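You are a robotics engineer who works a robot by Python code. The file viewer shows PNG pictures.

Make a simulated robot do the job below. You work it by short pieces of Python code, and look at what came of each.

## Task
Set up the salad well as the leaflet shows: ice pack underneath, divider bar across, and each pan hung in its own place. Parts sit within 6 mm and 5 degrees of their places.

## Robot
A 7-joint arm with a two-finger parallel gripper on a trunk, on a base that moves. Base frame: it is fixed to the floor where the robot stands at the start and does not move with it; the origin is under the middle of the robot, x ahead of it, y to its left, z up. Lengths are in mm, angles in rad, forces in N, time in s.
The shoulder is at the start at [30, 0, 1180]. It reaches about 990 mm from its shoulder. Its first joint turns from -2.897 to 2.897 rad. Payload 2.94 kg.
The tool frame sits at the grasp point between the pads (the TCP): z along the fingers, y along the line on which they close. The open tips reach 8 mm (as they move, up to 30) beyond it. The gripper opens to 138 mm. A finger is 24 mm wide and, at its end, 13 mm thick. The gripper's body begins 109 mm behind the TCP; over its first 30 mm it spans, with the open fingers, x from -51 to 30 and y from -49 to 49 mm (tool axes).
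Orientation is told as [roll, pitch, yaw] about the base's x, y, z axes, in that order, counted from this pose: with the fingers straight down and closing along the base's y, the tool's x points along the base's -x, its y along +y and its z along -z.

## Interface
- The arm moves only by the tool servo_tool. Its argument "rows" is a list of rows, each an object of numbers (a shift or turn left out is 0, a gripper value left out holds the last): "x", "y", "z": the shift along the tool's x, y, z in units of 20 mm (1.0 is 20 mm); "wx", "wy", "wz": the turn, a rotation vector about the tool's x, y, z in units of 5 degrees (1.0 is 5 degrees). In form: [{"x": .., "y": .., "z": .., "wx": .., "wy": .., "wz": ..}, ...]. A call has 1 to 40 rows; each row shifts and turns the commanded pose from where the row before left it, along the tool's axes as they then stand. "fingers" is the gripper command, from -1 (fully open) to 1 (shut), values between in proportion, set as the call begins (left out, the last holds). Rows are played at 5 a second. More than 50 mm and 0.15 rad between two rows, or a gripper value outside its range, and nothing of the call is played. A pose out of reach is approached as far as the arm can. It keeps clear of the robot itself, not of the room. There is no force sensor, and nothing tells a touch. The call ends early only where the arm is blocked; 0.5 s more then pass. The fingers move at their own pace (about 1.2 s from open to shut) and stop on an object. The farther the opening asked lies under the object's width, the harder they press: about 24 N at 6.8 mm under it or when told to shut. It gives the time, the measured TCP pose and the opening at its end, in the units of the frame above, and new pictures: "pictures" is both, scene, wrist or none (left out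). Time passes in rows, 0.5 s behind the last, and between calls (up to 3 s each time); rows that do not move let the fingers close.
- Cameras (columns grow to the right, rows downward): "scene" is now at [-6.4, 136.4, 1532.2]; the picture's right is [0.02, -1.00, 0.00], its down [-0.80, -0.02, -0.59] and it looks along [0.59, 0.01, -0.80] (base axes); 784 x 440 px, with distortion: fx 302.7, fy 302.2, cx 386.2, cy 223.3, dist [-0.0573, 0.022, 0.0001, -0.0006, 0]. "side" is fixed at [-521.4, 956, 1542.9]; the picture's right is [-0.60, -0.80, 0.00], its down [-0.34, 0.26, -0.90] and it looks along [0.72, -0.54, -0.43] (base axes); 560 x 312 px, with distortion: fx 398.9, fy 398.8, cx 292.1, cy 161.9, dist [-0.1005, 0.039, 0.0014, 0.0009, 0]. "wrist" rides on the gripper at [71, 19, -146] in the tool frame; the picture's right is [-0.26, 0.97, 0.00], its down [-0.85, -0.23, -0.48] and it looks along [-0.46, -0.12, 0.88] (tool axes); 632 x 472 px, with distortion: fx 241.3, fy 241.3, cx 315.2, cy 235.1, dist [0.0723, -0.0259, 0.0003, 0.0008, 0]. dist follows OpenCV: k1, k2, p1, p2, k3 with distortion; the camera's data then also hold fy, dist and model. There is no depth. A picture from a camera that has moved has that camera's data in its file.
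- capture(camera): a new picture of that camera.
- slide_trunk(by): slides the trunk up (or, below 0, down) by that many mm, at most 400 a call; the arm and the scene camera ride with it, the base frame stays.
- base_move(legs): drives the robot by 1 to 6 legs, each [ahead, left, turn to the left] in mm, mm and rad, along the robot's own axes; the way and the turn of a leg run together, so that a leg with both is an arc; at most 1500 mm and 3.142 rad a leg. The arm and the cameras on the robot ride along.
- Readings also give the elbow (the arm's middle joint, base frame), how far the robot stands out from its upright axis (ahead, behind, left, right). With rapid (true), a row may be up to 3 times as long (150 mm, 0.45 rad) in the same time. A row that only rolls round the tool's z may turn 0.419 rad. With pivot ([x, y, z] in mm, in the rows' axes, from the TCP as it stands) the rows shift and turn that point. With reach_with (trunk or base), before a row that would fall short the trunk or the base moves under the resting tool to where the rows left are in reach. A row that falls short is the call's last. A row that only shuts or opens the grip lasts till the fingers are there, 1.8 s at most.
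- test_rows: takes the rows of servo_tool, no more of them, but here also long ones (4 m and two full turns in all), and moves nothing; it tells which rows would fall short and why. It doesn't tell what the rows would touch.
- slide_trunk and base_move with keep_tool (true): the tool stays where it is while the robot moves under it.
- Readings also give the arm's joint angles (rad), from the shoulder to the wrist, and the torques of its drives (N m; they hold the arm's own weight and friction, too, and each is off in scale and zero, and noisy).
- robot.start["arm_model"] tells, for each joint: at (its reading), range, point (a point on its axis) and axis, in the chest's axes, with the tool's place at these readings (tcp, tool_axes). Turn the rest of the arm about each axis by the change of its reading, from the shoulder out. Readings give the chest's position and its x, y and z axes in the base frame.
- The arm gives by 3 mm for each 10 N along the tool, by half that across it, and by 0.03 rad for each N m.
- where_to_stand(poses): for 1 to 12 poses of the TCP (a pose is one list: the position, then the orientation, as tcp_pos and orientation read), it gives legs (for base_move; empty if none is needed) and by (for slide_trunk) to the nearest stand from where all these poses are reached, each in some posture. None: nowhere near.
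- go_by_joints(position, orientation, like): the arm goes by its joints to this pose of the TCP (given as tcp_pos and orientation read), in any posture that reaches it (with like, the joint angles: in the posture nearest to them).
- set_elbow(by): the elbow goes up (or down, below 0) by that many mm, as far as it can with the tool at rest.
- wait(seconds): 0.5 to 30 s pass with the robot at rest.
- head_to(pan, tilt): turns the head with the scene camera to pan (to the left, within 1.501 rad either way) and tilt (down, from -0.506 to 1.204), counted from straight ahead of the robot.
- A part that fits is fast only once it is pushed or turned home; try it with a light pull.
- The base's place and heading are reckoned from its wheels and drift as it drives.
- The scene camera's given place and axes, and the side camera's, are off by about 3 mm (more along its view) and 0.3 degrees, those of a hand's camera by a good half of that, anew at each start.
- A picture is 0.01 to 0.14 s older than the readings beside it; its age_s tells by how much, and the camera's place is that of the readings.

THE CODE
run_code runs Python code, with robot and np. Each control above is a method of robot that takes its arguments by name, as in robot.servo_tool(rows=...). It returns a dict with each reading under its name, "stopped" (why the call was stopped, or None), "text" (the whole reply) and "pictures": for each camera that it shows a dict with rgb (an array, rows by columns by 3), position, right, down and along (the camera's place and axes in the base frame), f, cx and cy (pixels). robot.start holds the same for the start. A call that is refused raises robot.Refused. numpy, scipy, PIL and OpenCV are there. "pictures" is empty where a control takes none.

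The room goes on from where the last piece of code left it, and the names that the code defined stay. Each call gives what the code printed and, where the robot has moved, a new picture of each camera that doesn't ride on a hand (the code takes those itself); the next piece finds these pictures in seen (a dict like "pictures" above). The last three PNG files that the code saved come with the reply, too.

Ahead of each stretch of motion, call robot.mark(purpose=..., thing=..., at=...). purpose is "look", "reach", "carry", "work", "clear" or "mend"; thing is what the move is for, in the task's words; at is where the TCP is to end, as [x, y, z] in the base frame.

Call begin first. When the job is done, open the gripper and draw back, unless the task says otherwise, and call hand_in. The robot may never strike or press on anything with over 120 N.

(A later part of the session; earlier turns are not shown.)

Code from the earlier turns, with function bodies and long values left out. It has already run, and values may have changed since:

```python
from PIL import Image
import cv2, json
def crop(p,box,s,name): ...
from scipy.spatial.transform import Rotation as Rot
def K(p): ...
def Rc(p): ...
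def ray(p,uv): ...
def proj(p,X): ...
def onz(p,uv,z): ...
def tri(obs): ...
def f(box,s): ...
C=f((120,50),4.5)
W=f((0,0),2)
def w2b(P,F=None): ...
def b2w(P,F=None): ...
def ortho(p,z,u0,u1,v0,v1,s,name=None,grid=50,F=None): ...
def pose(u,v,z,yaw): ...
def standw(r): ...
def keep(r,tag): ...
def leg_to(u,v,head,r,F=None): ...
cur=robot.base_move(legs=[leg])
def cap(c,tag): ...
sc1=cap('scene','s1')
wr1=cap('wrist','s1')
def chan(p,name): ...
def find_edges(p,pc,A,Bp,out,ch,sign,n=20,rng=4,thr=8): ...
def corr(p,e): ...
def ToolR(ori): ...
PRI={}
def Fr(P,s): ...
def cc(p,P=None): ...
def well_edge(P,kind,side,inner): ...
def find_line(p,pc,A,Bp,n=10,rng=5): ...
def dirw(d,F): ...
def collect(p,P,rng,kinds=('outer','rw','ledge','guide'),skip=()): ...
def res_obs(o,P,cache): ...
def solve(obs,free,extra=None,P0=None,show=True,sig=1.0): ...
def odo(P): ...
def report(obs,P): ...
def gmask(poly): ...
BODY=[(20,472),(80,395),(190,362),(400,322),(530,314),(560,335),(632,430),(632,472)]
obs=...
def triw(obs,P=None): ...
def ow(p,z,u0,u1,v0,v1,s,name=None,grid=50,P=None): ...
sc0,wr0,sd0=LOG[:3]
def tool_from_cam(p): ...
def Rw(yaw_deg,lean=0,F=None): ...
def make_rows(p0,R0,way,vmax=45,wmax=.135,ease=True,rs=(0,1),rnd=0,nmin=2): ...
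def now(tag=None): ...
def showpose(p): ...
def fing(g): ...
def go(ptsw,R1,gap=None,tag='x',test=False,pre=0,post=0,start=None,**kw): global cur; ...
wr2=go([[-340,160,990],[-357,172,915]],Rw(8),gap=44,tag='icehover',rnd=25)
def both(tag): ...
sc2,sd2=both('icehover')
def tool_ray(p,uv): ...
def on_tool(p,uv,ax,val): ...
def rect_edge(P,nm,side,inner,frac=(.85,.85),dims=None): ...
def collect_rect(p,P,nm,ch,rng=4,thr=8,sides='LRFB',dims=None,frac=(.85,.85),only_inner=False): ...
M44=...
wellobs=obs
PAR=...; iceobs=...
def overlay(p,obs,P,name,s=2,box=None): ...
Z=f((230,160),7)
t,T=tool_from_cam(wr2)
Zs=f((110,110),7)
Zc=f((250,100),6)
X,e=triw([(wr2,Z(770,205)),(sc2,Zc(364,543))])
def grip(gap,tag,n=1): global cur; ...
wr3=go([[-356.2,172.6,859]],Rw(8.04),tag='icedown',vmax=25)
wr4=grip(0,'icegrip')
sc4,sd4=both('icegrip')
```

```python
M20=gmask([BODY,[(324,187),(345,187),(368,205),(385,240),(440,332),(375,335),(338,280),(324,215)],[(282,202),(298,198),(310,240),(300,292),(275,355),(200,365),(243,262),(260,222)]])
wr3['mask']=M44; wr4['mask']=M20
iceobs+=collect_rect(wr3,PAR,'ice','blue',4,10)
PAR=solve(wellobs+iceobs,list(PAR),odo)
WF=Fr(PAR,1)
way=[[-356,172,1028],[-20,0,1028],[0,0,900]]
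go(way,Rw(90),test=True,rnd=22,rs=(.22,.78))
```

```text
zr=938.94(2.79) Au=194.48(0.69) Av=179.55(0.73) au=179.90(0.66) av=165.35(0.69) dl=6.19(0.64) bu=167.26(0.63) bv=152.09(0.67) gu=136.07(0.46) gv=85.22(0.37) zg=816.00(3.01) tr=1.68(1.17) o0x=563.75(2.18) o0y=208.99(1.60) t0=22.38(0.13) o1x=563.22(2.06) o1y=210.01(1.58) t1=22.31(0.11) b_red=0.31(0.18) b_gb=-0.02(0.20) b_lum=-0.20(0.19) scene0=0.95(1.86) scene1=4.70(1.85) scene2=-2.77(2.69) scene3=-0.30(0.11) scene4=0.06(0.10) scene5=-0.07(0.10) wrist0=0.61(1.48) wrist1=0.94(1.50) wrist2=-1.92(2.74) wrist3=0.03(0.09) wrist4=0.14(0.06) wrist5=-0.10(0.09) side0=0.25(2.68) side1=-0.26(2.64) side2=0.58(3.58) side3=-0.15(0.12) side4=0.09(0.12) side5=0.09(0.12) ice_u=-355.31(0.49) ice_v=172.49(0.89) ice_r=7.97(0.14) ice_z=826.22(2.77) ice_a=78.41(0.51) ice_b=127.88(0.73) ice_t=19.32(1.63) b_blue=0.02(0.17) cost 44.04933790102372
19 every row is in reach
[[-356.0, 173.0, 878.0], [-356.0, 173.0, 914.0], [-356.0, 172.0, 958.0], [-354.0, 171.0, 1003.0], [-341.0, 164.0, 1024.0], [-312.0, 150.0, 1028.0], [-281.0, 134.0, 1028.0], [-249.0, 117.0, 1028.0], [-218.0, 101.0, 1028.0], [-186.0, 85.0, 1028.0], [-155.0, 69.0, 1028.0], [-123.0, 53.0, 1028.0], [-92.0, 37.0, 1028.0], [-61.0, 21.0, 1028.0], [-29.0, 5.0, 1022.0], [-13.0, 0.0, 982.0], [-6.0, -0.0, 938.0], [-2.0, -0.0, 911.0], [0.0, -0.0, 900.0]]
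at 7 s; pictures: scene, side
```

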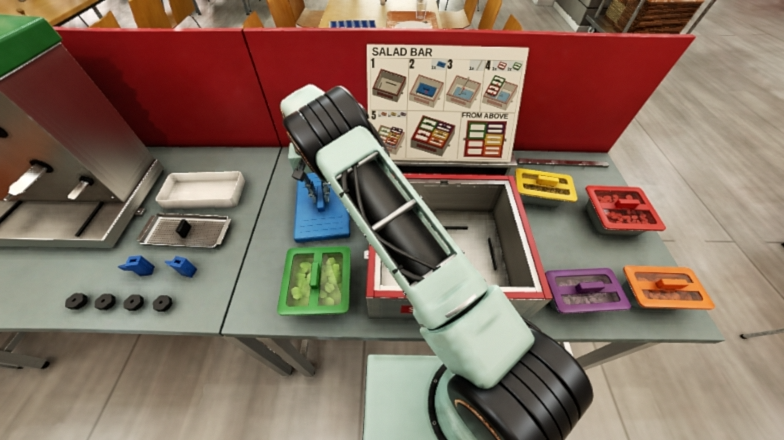

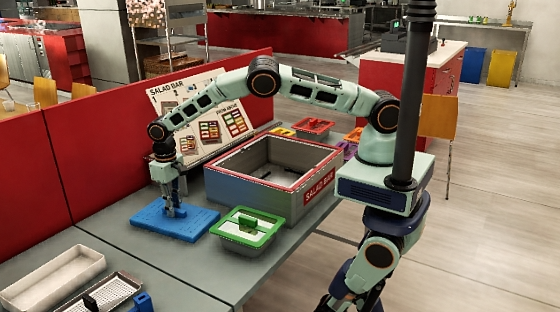

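```python
robot.mark(purpose='carry',thing='ice pack',at=w2b([0,0,865]).round(1).tolist())
way=[[-356,172,1030],[-3,0,1030],[0,0,905]]
wr5=go(way,Rw(90),tag='icein',rnd=22,rs=(.22,.78),vmax=40)
sc5,sd5=both('icein')
crop(wr5,(0,0,632,472),2,'a.png'); crop(sc5,(330,120,580,330),5,'b.png')
```

```text
rows 20 stopped None t 12.3 gap 20.2 q [-0.077, 0.504, -0.127, 2.199, 0.145, 0.445, -1.744] tau [-0.09, -18.3, -1.08, -5.97, -0.08, -0.05, -0.07] elbow [ -26. -179. 1480.] trunk [-400.0, 54.0] base [174.7, 67.4, 0.383]
tcp(w) [ 1.6500e+00 -6.4000e-01  9.0546e+02] rpy(w) [ 1.2e-01 -8.0e-02  9.0e+01] | read [ 1.70e+00 -8.00e-01  9.06e+02]
at 12 s; pictures: scene, side, a.png, b.png
```

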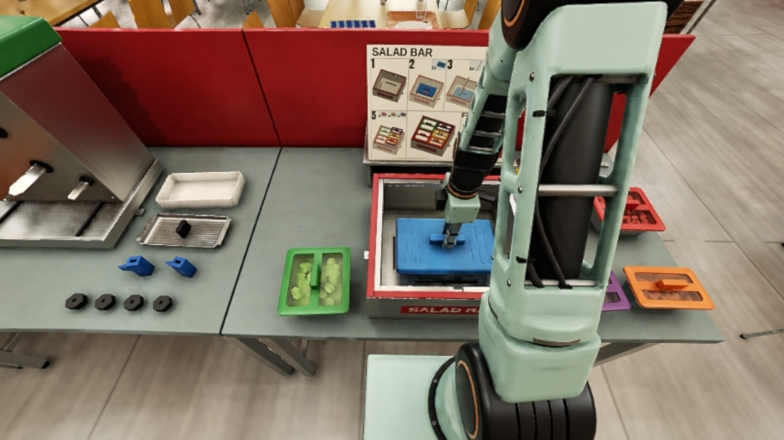

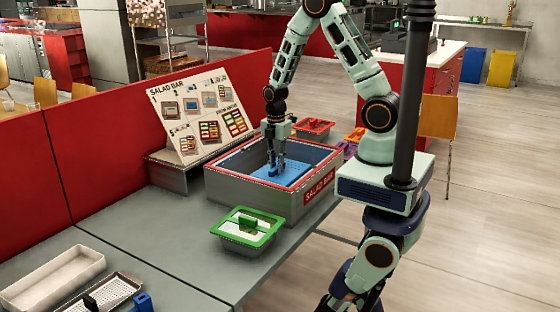

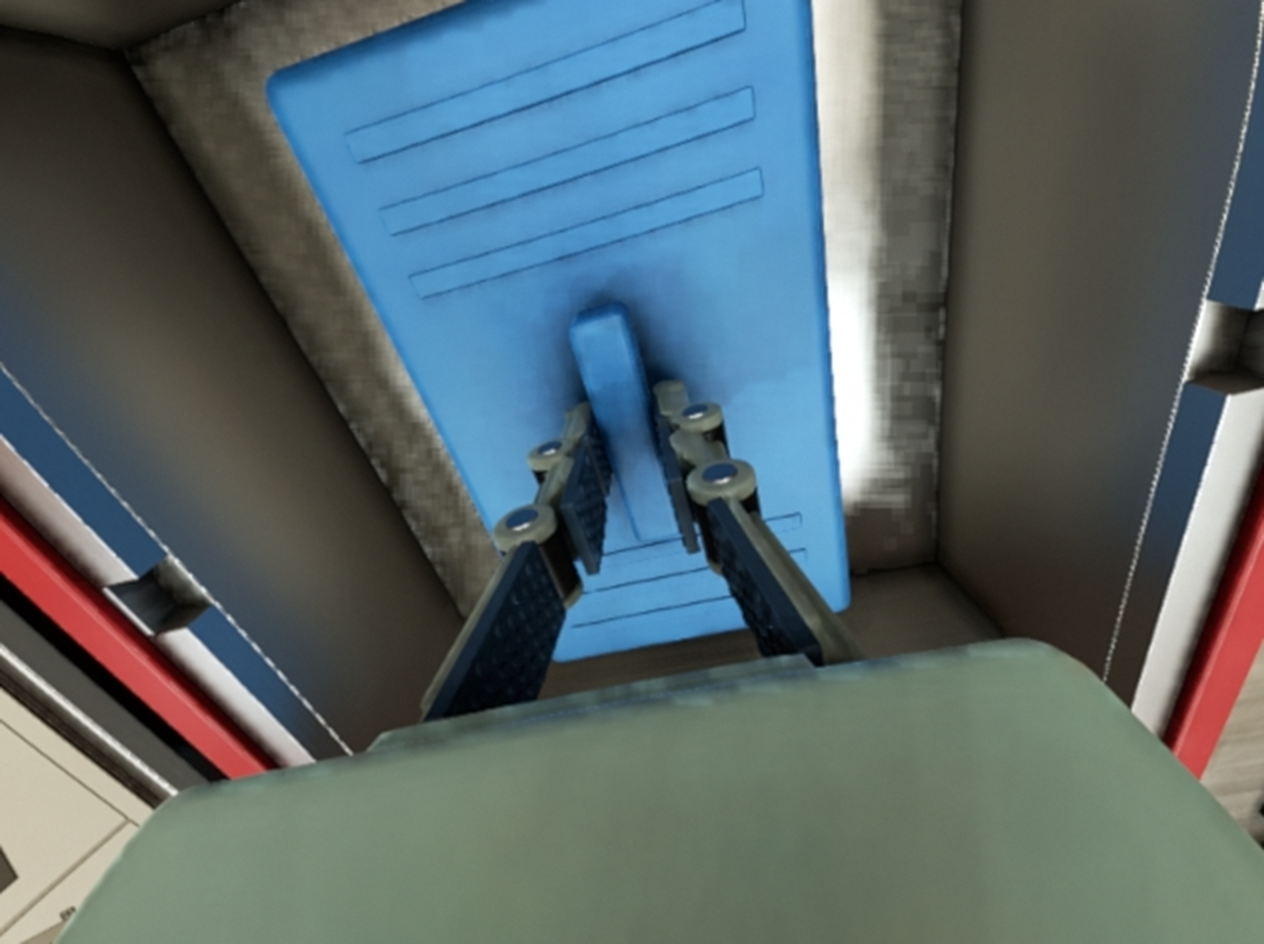

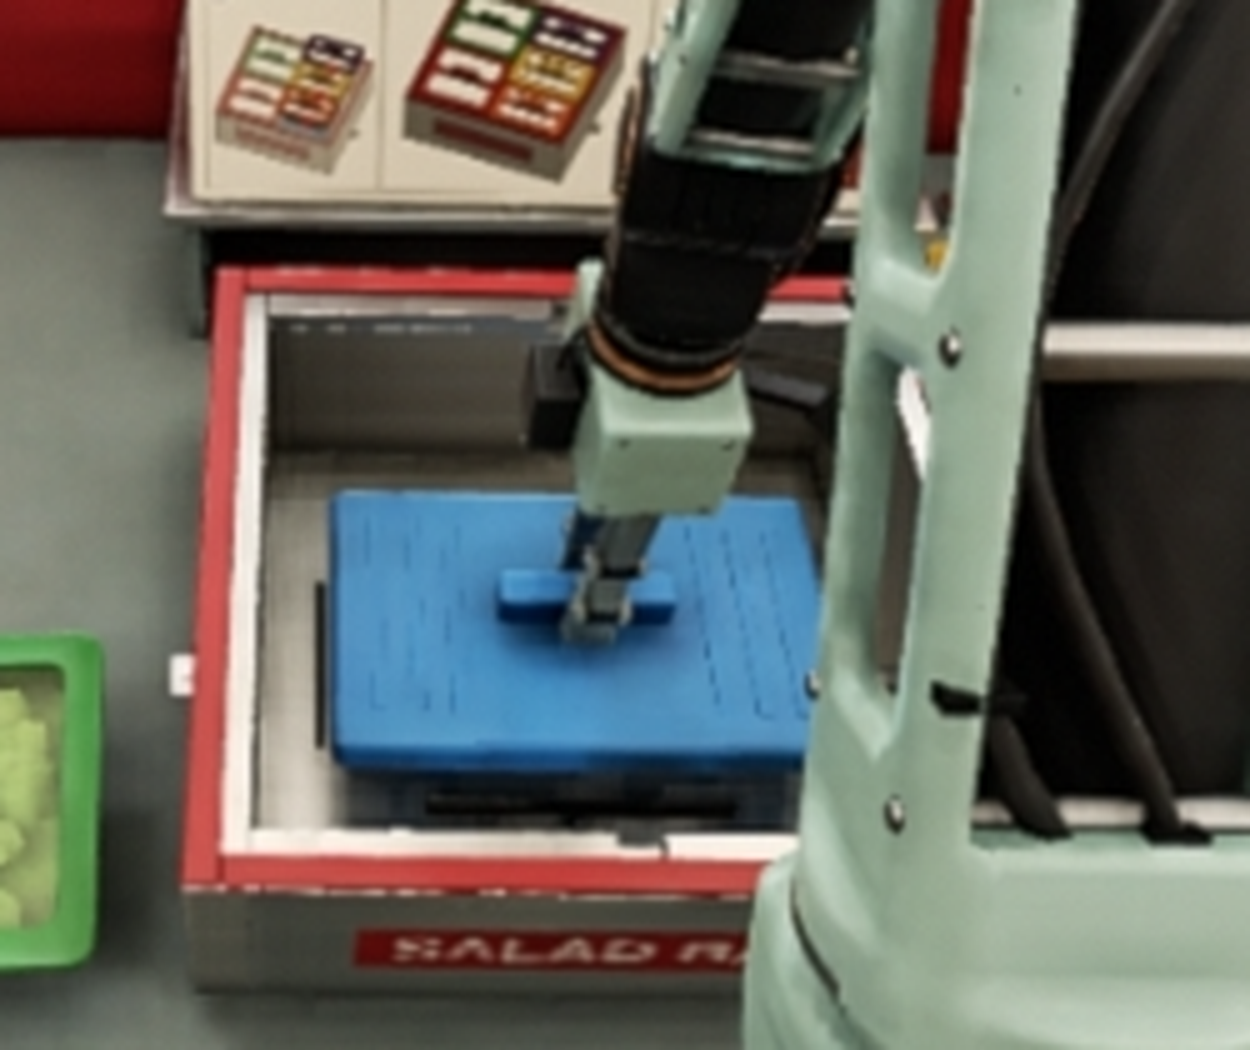

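```python
np.set_printoptions(suppress=True,linewidth=160)
wr5['mask']=M20
a=ow(wr5,PAR['zr']-PAR['dl'],-80,80,125,195,8,grid=10); b=ow(wr5,PAR['zr']-PAR['dl'],-80,80,-195,-125,8,grid=10)
Image.fromarray(np.vstack([a,b])).save('a.png')
ow(wr5,811,-200,200,-190,190,3,'b.png',grid=20)
a=np.array(Image.fromarray(wr5['rgb']).crop((30,255,130,335)).resize((700,560),Image.LANCZOS)); b=np.array(Image.fromarray(wr5['rgb']).crop((532,135,632,215)).resize((700,560),Image.LANCZOS))
Image.fromarray(np.hstack([a,b])).save('c.png')
```

```text
at 12 s; pictures: a.png, b.png, c.png
```

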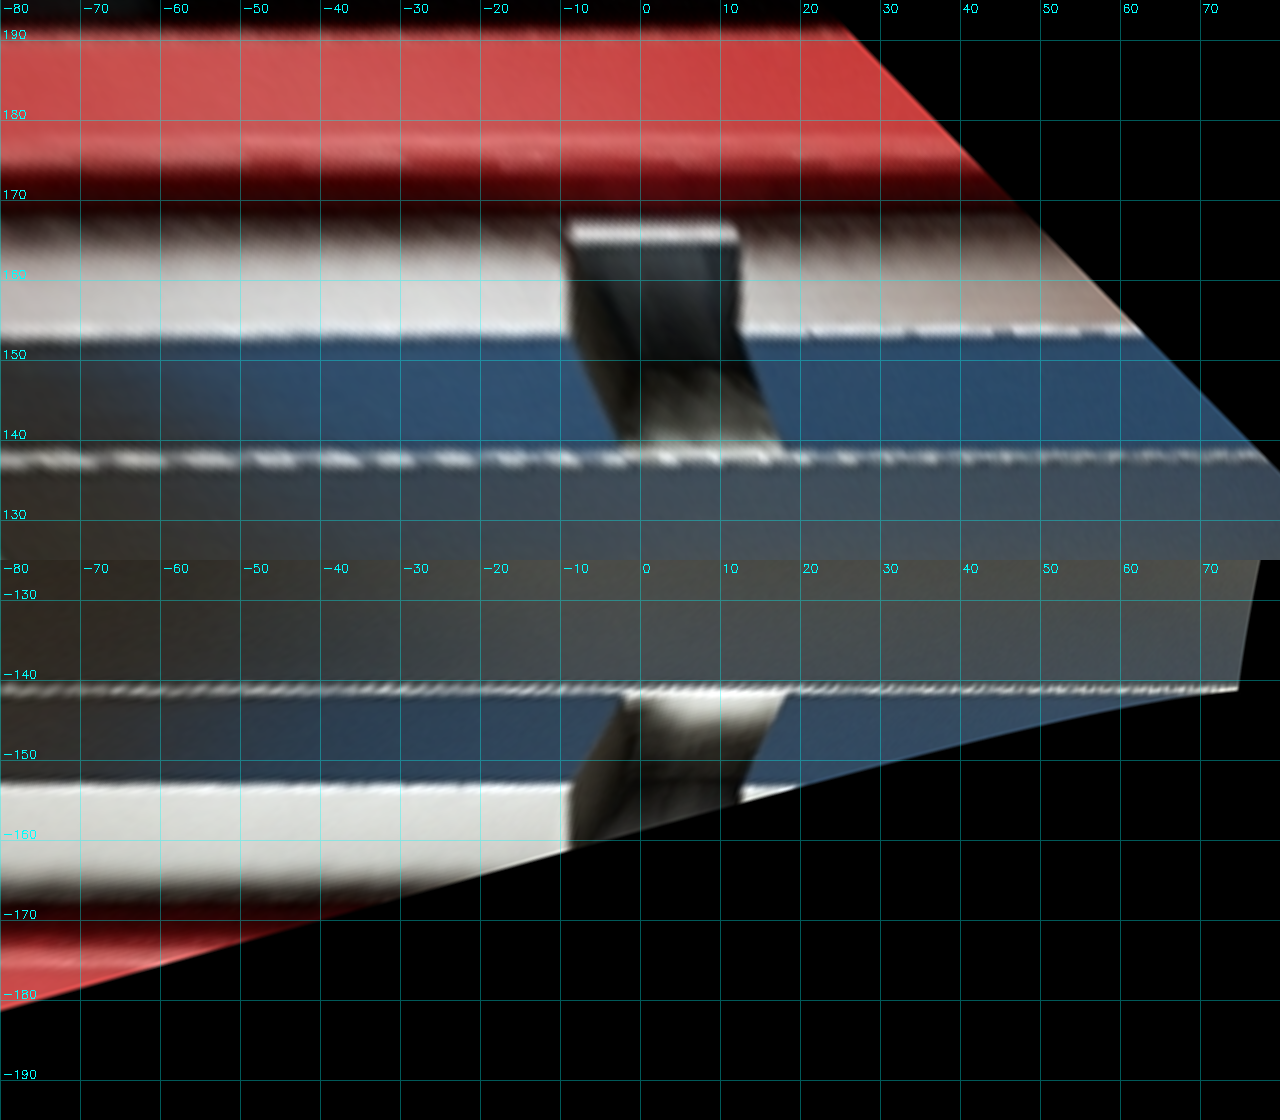

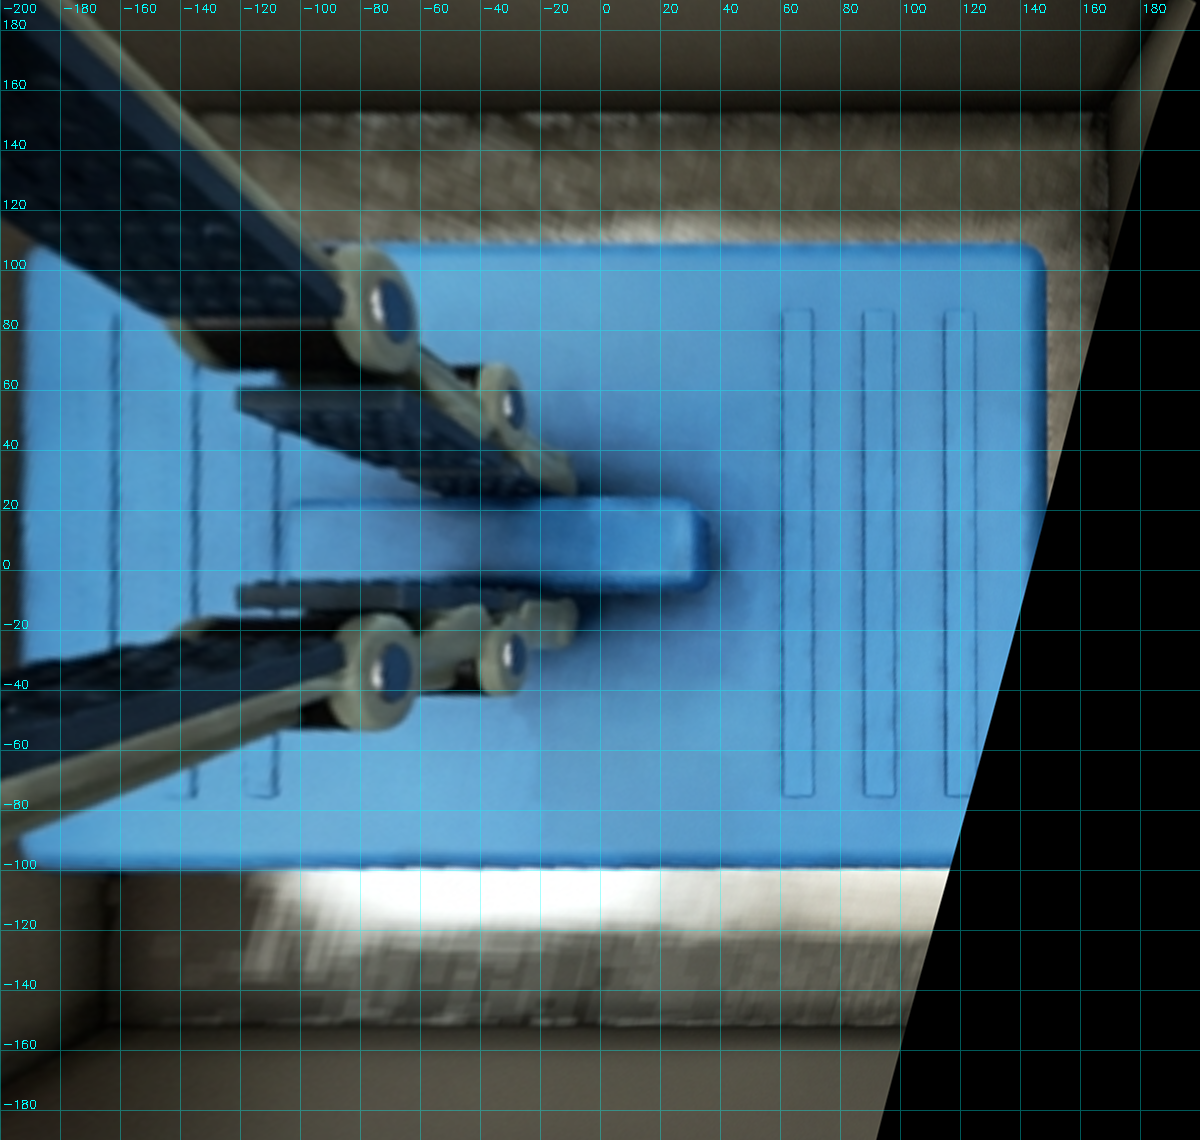

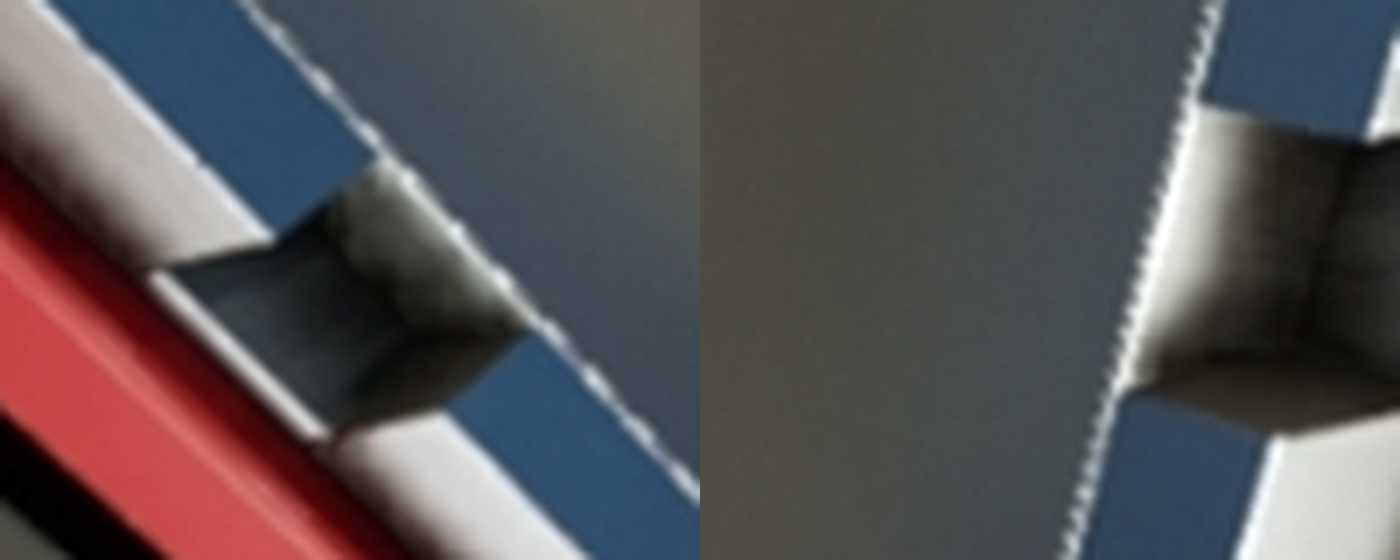

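```python
def mkobs(p,fn,out,ch,sign,name,n=16,rng=4,thr=6,P=None):
    P=P or PAR; pc=cc(p,P);F=Fr(P,p['stand']); A,Bq=fn(P)
    e=find_edges(p,pc,w2b(A,F),w2b(Bq,F),dirw(np.array(out,float),F),ch,sign,n,rng,thr)
    if len(e)<3: return []
    return [dict(p=p,fn=fn,ch=None,name=name,s=np.array([x[0] for x in e]),q=np.array([x[1] for x in e]),n=np.array([x[2] for x in e]))]
PAR.update(nw=10.7,zf=811.,zt=806.)
V=lambda *a:np.array(a,float)
def notch_obs(p,which='FB',rng=4):
    o=[]
    for sv in [dict(F=-1,B=1)[w] for w in which]:
        for su in (-1,1):
            o+=mkobs(p,lambda P,su=su,sv=sv:(V(su*P['nw'],sv*(P['bv']+2),P['zr']-P['dl']),V(su*P['nw'],sv*(P['bv']+8),P['zr']-P['dl'])),[su,0,0],'lum',1,f'notch{su}{sv}',6,rng,15)
    return o
o5=collect(wr5,PAR,3,kinds=('outer','ledge'))+notch_obs(wr5)
for sv in (-1,1):
    o5+=mkobs(wr5,lambda P,sv=sv:(V(-100,sv*P['bv'],P['zf']),V(100,sv*P['bv'],P['zf'])),[0,sv,0],'lum',-1,f'floor{sv}',20,3,4)
ot=[]
for p in (wr2,wr3):
    ot+=mkobs(p,lambda P:(V(-P['Au'],20,P['zt']),V(-P['Au'],170,P['zt'])),[-1,0,0],'lum',1,'table',20,4,3)
PAR=solve(wellobs+iceobs+o5+ot,list(PAR),odo); report(o5+ot,PAR)
overlay(wr5,o5,PAR,'a.png'); overlay(wr2,ot,PAR,'b.png')
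WF=Fr(PAR,1); showpose(wr4); showpose(wr5)
```

```text
zr=938.39(2.20) Au=194.18(0.45) Av=179.20(0.51) au=179.57(0.45) av=165.07(0.53) dl=5.86(0.34) bu=167.11(0.45) bv=152.08(0.52) gu=135.88(0.32) gv=85.11(0.30) zg=815.74(2.36) tr=1.75(1.02) o0x=564.68(0.45) o0y=207.66(0.34) t0=22.38(0.11) o1x=564.71(0.30) o1y=209.43(0.22) t1=22.33(0.09) b_red=0.37(0.17) b_gb=-0.02(0.19) b_lum=-0.27(0.17) scene0=2.41(1.35) scene1=4.27(1.76) scene2=-0.96(1.89) scene3=-0.29(0.11) scene4=0.05(0.09) scene5=-0.09(0.09) wrist0=-0.30(0.38) wrist1=1.73(1.07) wrist2=-0.23(1.95) wrist3=0.02(0.07) wrist4=0.17(0.04) wrist5=-0.10(0.08) side0=0.33(2.67) side1=-0.40(2.62) side2=1.17(3.41) side3=-0.15(0.12) side4=0.10(0.11) side5=0.07(0.11) ice_u=-355.31(0.33) ice_v=172.95(0.73) ice_r=7.95(0.13) ice_z=825.16(2.36) ice_a=78.40(0.44) ice_b=127.86(0.62) ice_t=19.34(1.61) b_blue=0.03(0.16) nw=10.71(0.13) zf=809.38(2.32) zt=-922.98(0.00) cost 48.18955051031905

 wrist icein: outerF[4] 0.06/0.04 outerB[7] -0.10/0.09 ledgeF[8] -0.20/0.06 ledgeB[9] 0.19/0.08 notch-1-1[6] -0.07/0.04 notch-11[6] 0.06/0.04 notch11[6] -0.04/0.14 floor-1[19] 0.27/0.27 floor1[20] -0.32/0.14 
tcp(w) [-356.49  172.14  860.15] rpy(w) [-0.24  0.02  7.94] | read [-355.7  172.4  859.4]
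tcp(w) [  0.54  -1.8  905.46] rpy(w) [ 0.12 -0.08 89.97] | read [  0.6  -2.  906. ]
at 12 s; pictures: a.png, b.png
```

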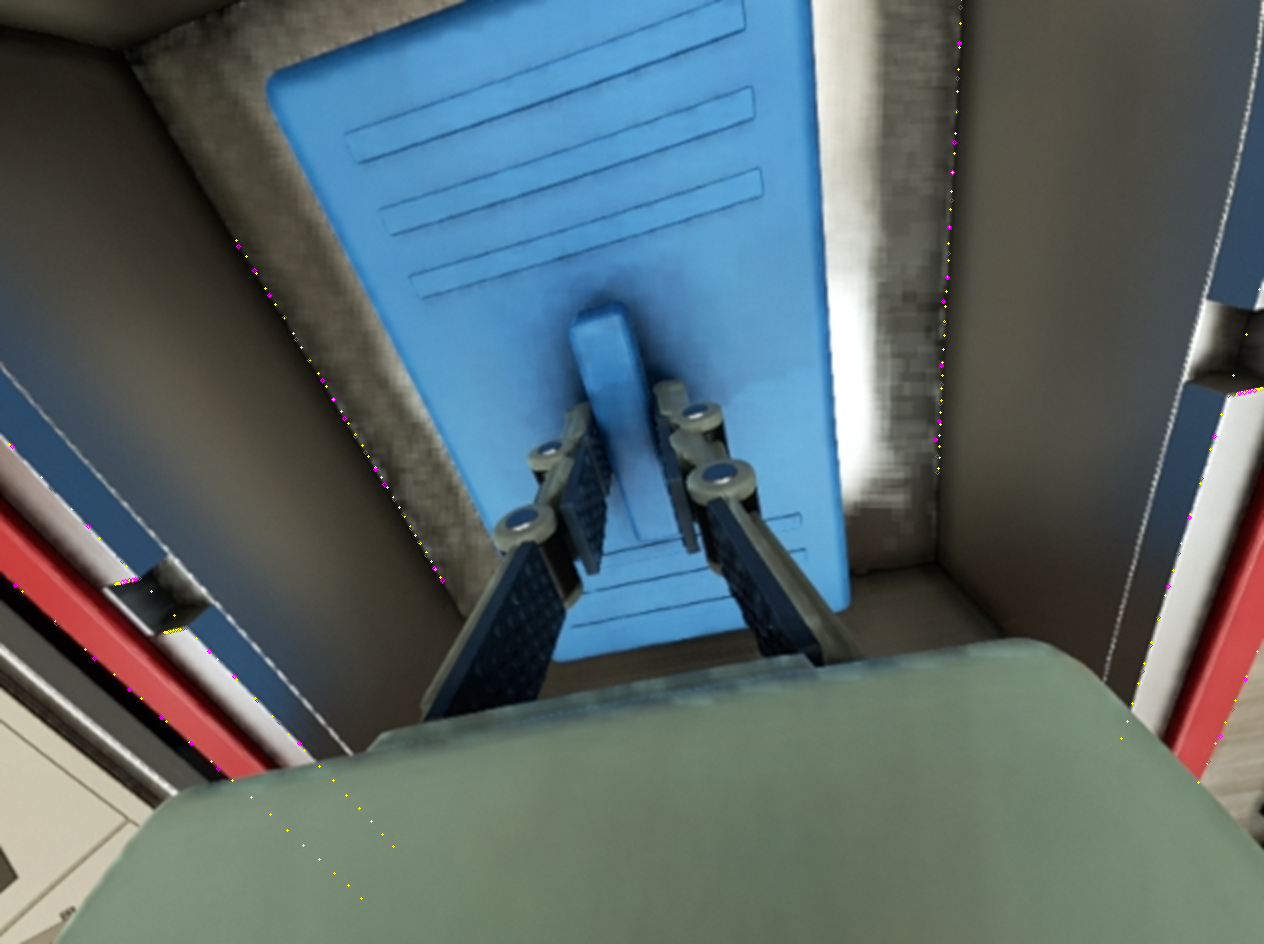

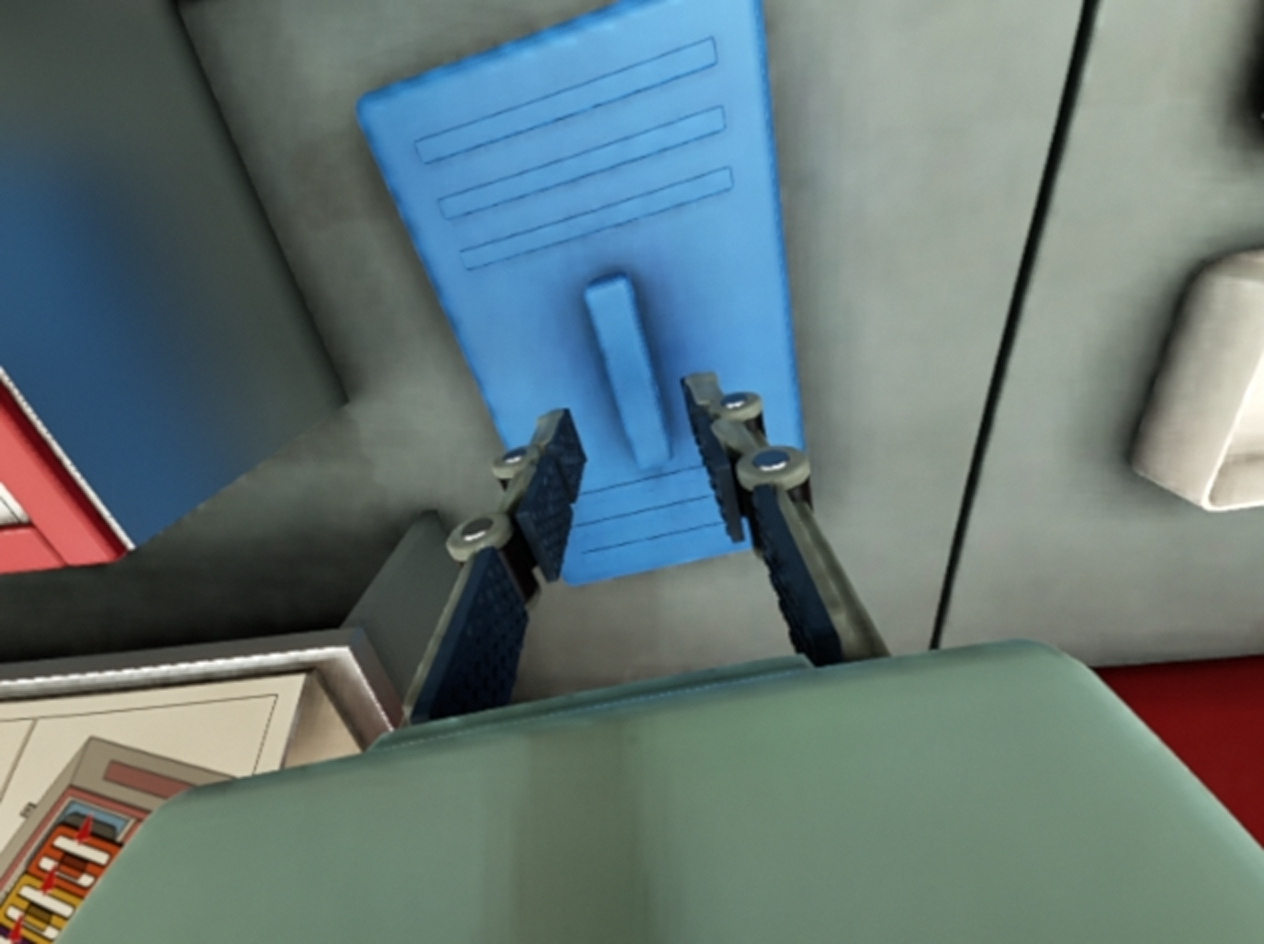

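```python
PAR['zt']=803.
print(triw([(wr2,W(348,402)),(wr3,W(288,450)),(sd0,C(390,668))]))
def on_w(p,uv,ax,val,P=None):
    P=P or PAR; pc=cc(p,P);F=Fr(P,p['stand']); o=b2w(pc['position'],F); d=b2w(pc['position']+ray(pc,np.array(uv,float)),F)-o
    return (o+d*(val-o[ax])/d[ax]).round(1)
print(on_w(wr2,W(348,402),0,-PAR['Au']),on_w(wr3,W(288,450),0,-PAR['Au']),on_w(wr2,W(260,190),0,-PAR['Au']))
print(triw([(wr2,W(432,511)),(wr3,W(390,572)),(sd2,Zs(545,605))]))
# pack pose as held
P=dict(PAR); P.update(ice_u=0,ice_v=0,ice_r=90,ice_z=PAR['ice_z']+45.3)
for rng in (6,3):
    o=collect_rect(wr5,P,'ice','blue',rng,10); P=solve(o,['ice_u','ice_v','ice_r','ice_z'],P0=P)
report(o,P)
```

```text
(array([-196.5,  179.3,  805.3]), [[-1.7, -0.4], [-2.1, -0.0], [-0.7, 0.5]])
[-194.2  181.9  799.2] [-194.2  181.5  800.3] [-194.2   79.5  794.9]
(array([-216.4,  254.9,  802.9]), [[-2.4, -0.8], [-0.1, -0.6], [-0.9, 0.1]])
ice_u=-0.35(0.17) ice_v=-1.20(0.17) ice_r=90.03(0.15) ice_z=870.31(0.26) cost 2.0157273062488232
ice_u=-0.34(0.17) ice_v=-1.20(0.17) ice_r=90.04(0.15) ice_z=870.29(0.25) cost 1.9166966171311661

 wrist icein: iceL[23] 0.29/0.23 iceR[16] 0.21/0.08 iceF[9] -0.09/0.08 iceB[14] -0.30/0.30
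at 12 s; pictures: none, as the robot has not moved
```

```python
robot.mark(purpose='carry',thing='ice pack',at=w2b([0.9,-0.6,866]).round(1).tolist())
wr6=go([[0.9,-0.6,865.5]],Rw(89.95),tag='icedown2',vmax=14)
wr6['mask']=M20
P=dict(PAR); P.update(ice_u=0,ice_v=0,ice_r=90,ice_z=PAR['ice_z']+6)
for rng in (6,3):
    o=collect_rect(wr6,P,'ice','blue',rng,10); P=solve(o,['ice_u','ice_v','ice_r','ice_z'],P0=P)
report(o,P)
sc6,sd6=both('icedown2')
crop(wr6,(0,0,632,472),2,'a.png'); crop(sc6,(330,120,580,330),5,'b.png')
```

```text
rows 5 stopped None t 13.5 gap 20.2 q [-0.047, 0.602, -0.096, 2.185, 0.157, 0.361, -1.756] tau [0.45, -11.41, -0.02, -3.61, 0.08, -0.91, -0.23] elbow [ -22. -154. 1458.] trunk [-400.0, 54.0] base [174.6, 67.3, 0.383]
tcp(w) [  0.98  -1.32 872.79] rpy(w) [ 0.11 -0.1  89.97] | read [  1.   -1.2 870.8]
ice_u=0.11(0.17) ice_v=-0.42(0.15) ice_r=90.08(0.15) ice_z=838.00(0.22) cost 1.8981284461451096
ice_u=0.15(0.17) ice_v=-0.42(0.16) ice_r=90.08(0.16) ice_z=838.01(0.22) cost 1.9029417815967025

 wrist icedown2: iceL[23] 0.03/0.18 iceR[16] 0.01/0.07 iceF[9] -0.18/0.27 iceB[15] -0.10/0.08
at 14 s; pictures: scene, side, a.png, b.png
```

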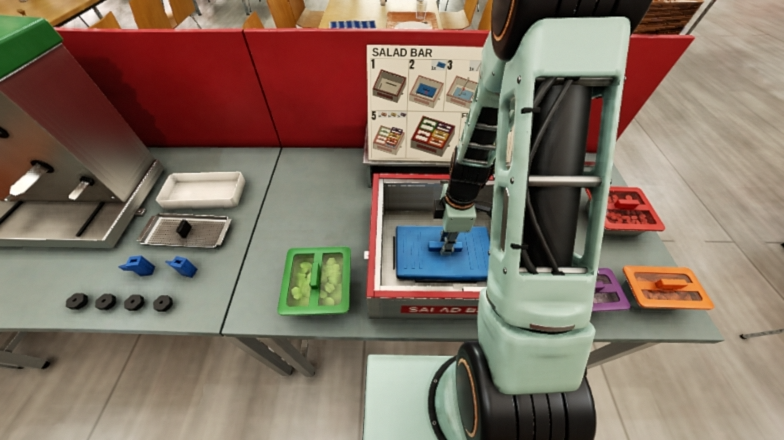

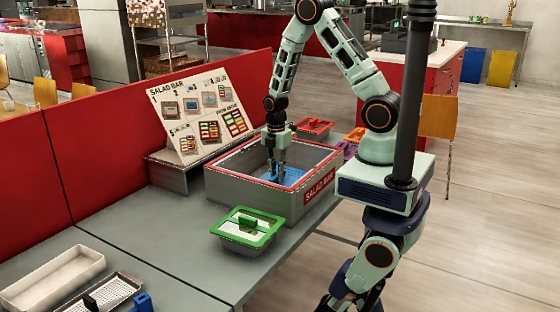

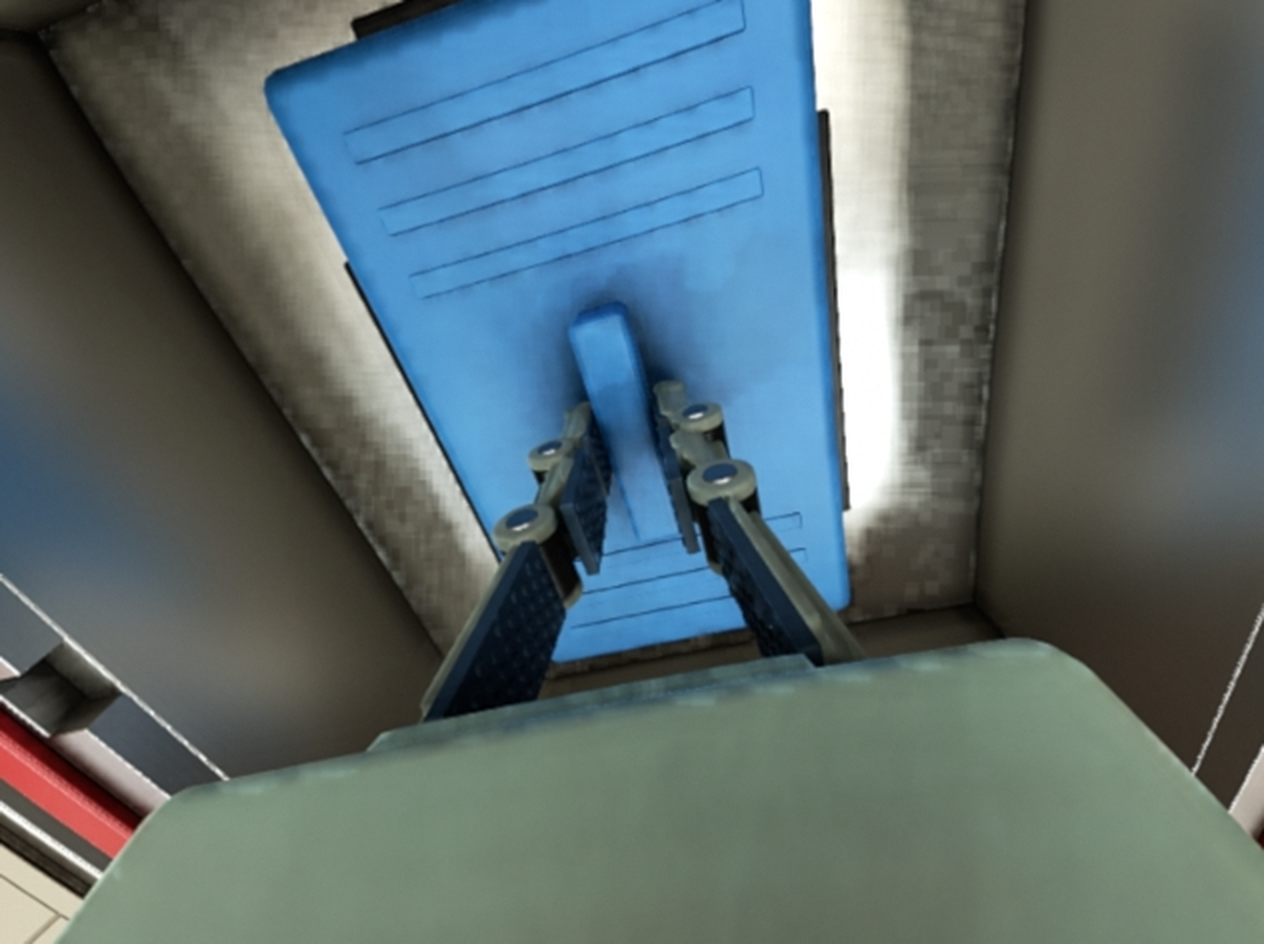

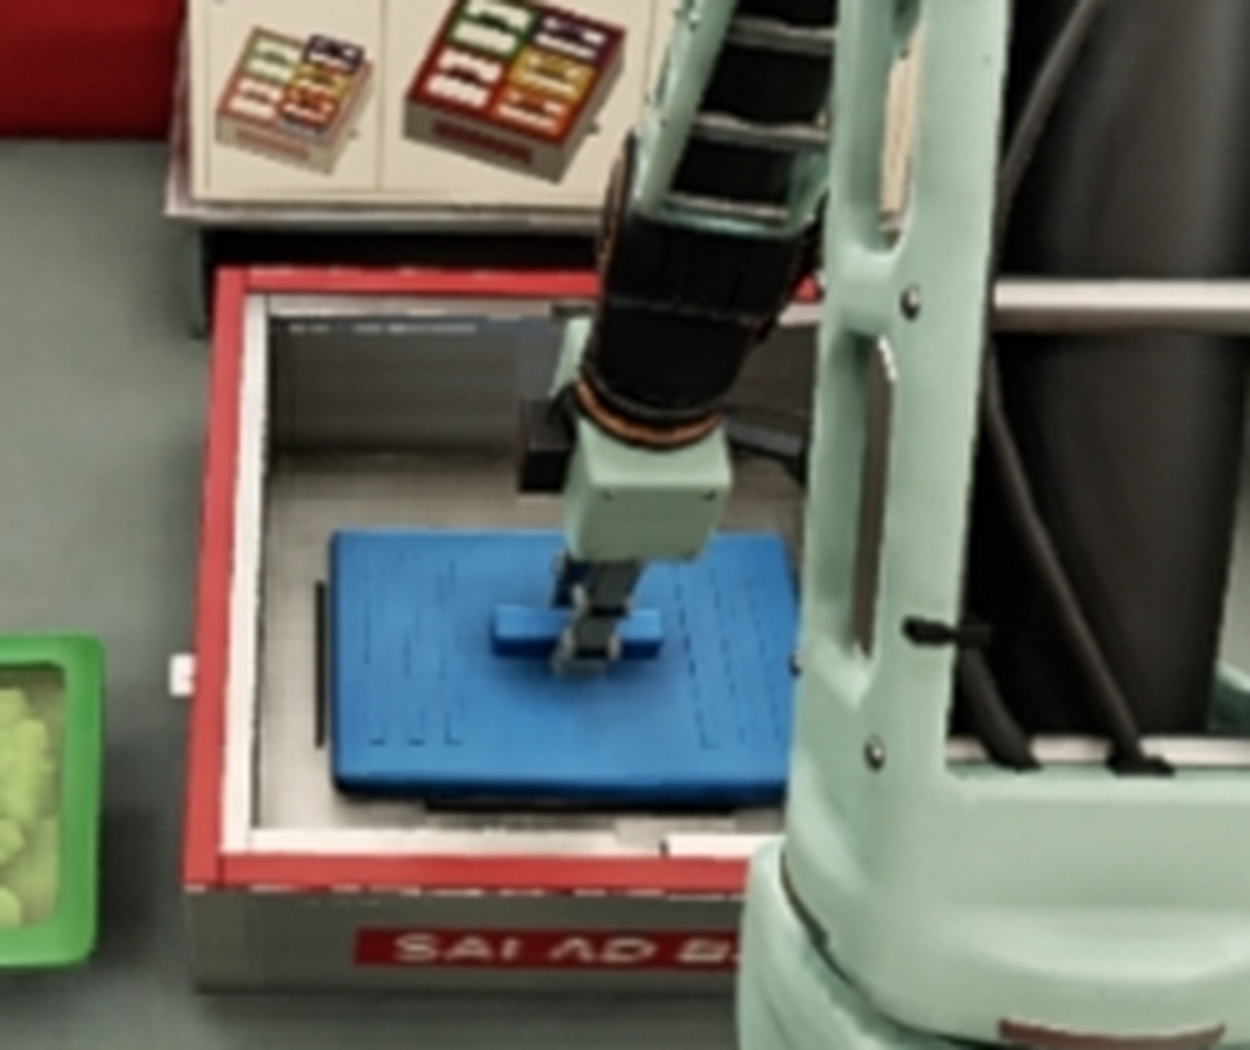

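```python
Image.fromarray(np.vstack([ow(p,810,270,670,340,470,3.4,grid=20) for p in (sc2,wr1,sd0)])).save('a.png')
Z2=f((0,0),2)
# partition: top right corner, bottom
crop(sc2,(490,20,720,200),6,'b.png')
crop(sd0,(220,30,320,150),10,'c.png')
print(triw([(sc1,Z2(1390,70)),(sd0,np.array([272.,47.]))]))
print(on_w(sc1,Z2(1215,304),2,800),on_w(sc1,Z2(700,295),2,800),on_w(wr2,W(1200,658),2,800),on_w(wr3,W(1220,741),2,800))
print(triw([(wr2,W(1200,658)),(sc1,Z2(560,294))]))
```

```text
(array([ 654.1,  439.4, 1202.2]), [[-0.5, 1.5], [-0.3, -0.6]])
[668.8 452.9 800. ] [-294.2  454.   800. ] [-744.8  453.7  800. ] [-706.7  456.5  800. ]
(array([-427.4,  169.9, 1024.5]), [[14.2, 42.3], [-0.1, 3.8]])
at 14 s; pictures: a.png, b.png, c.png
```

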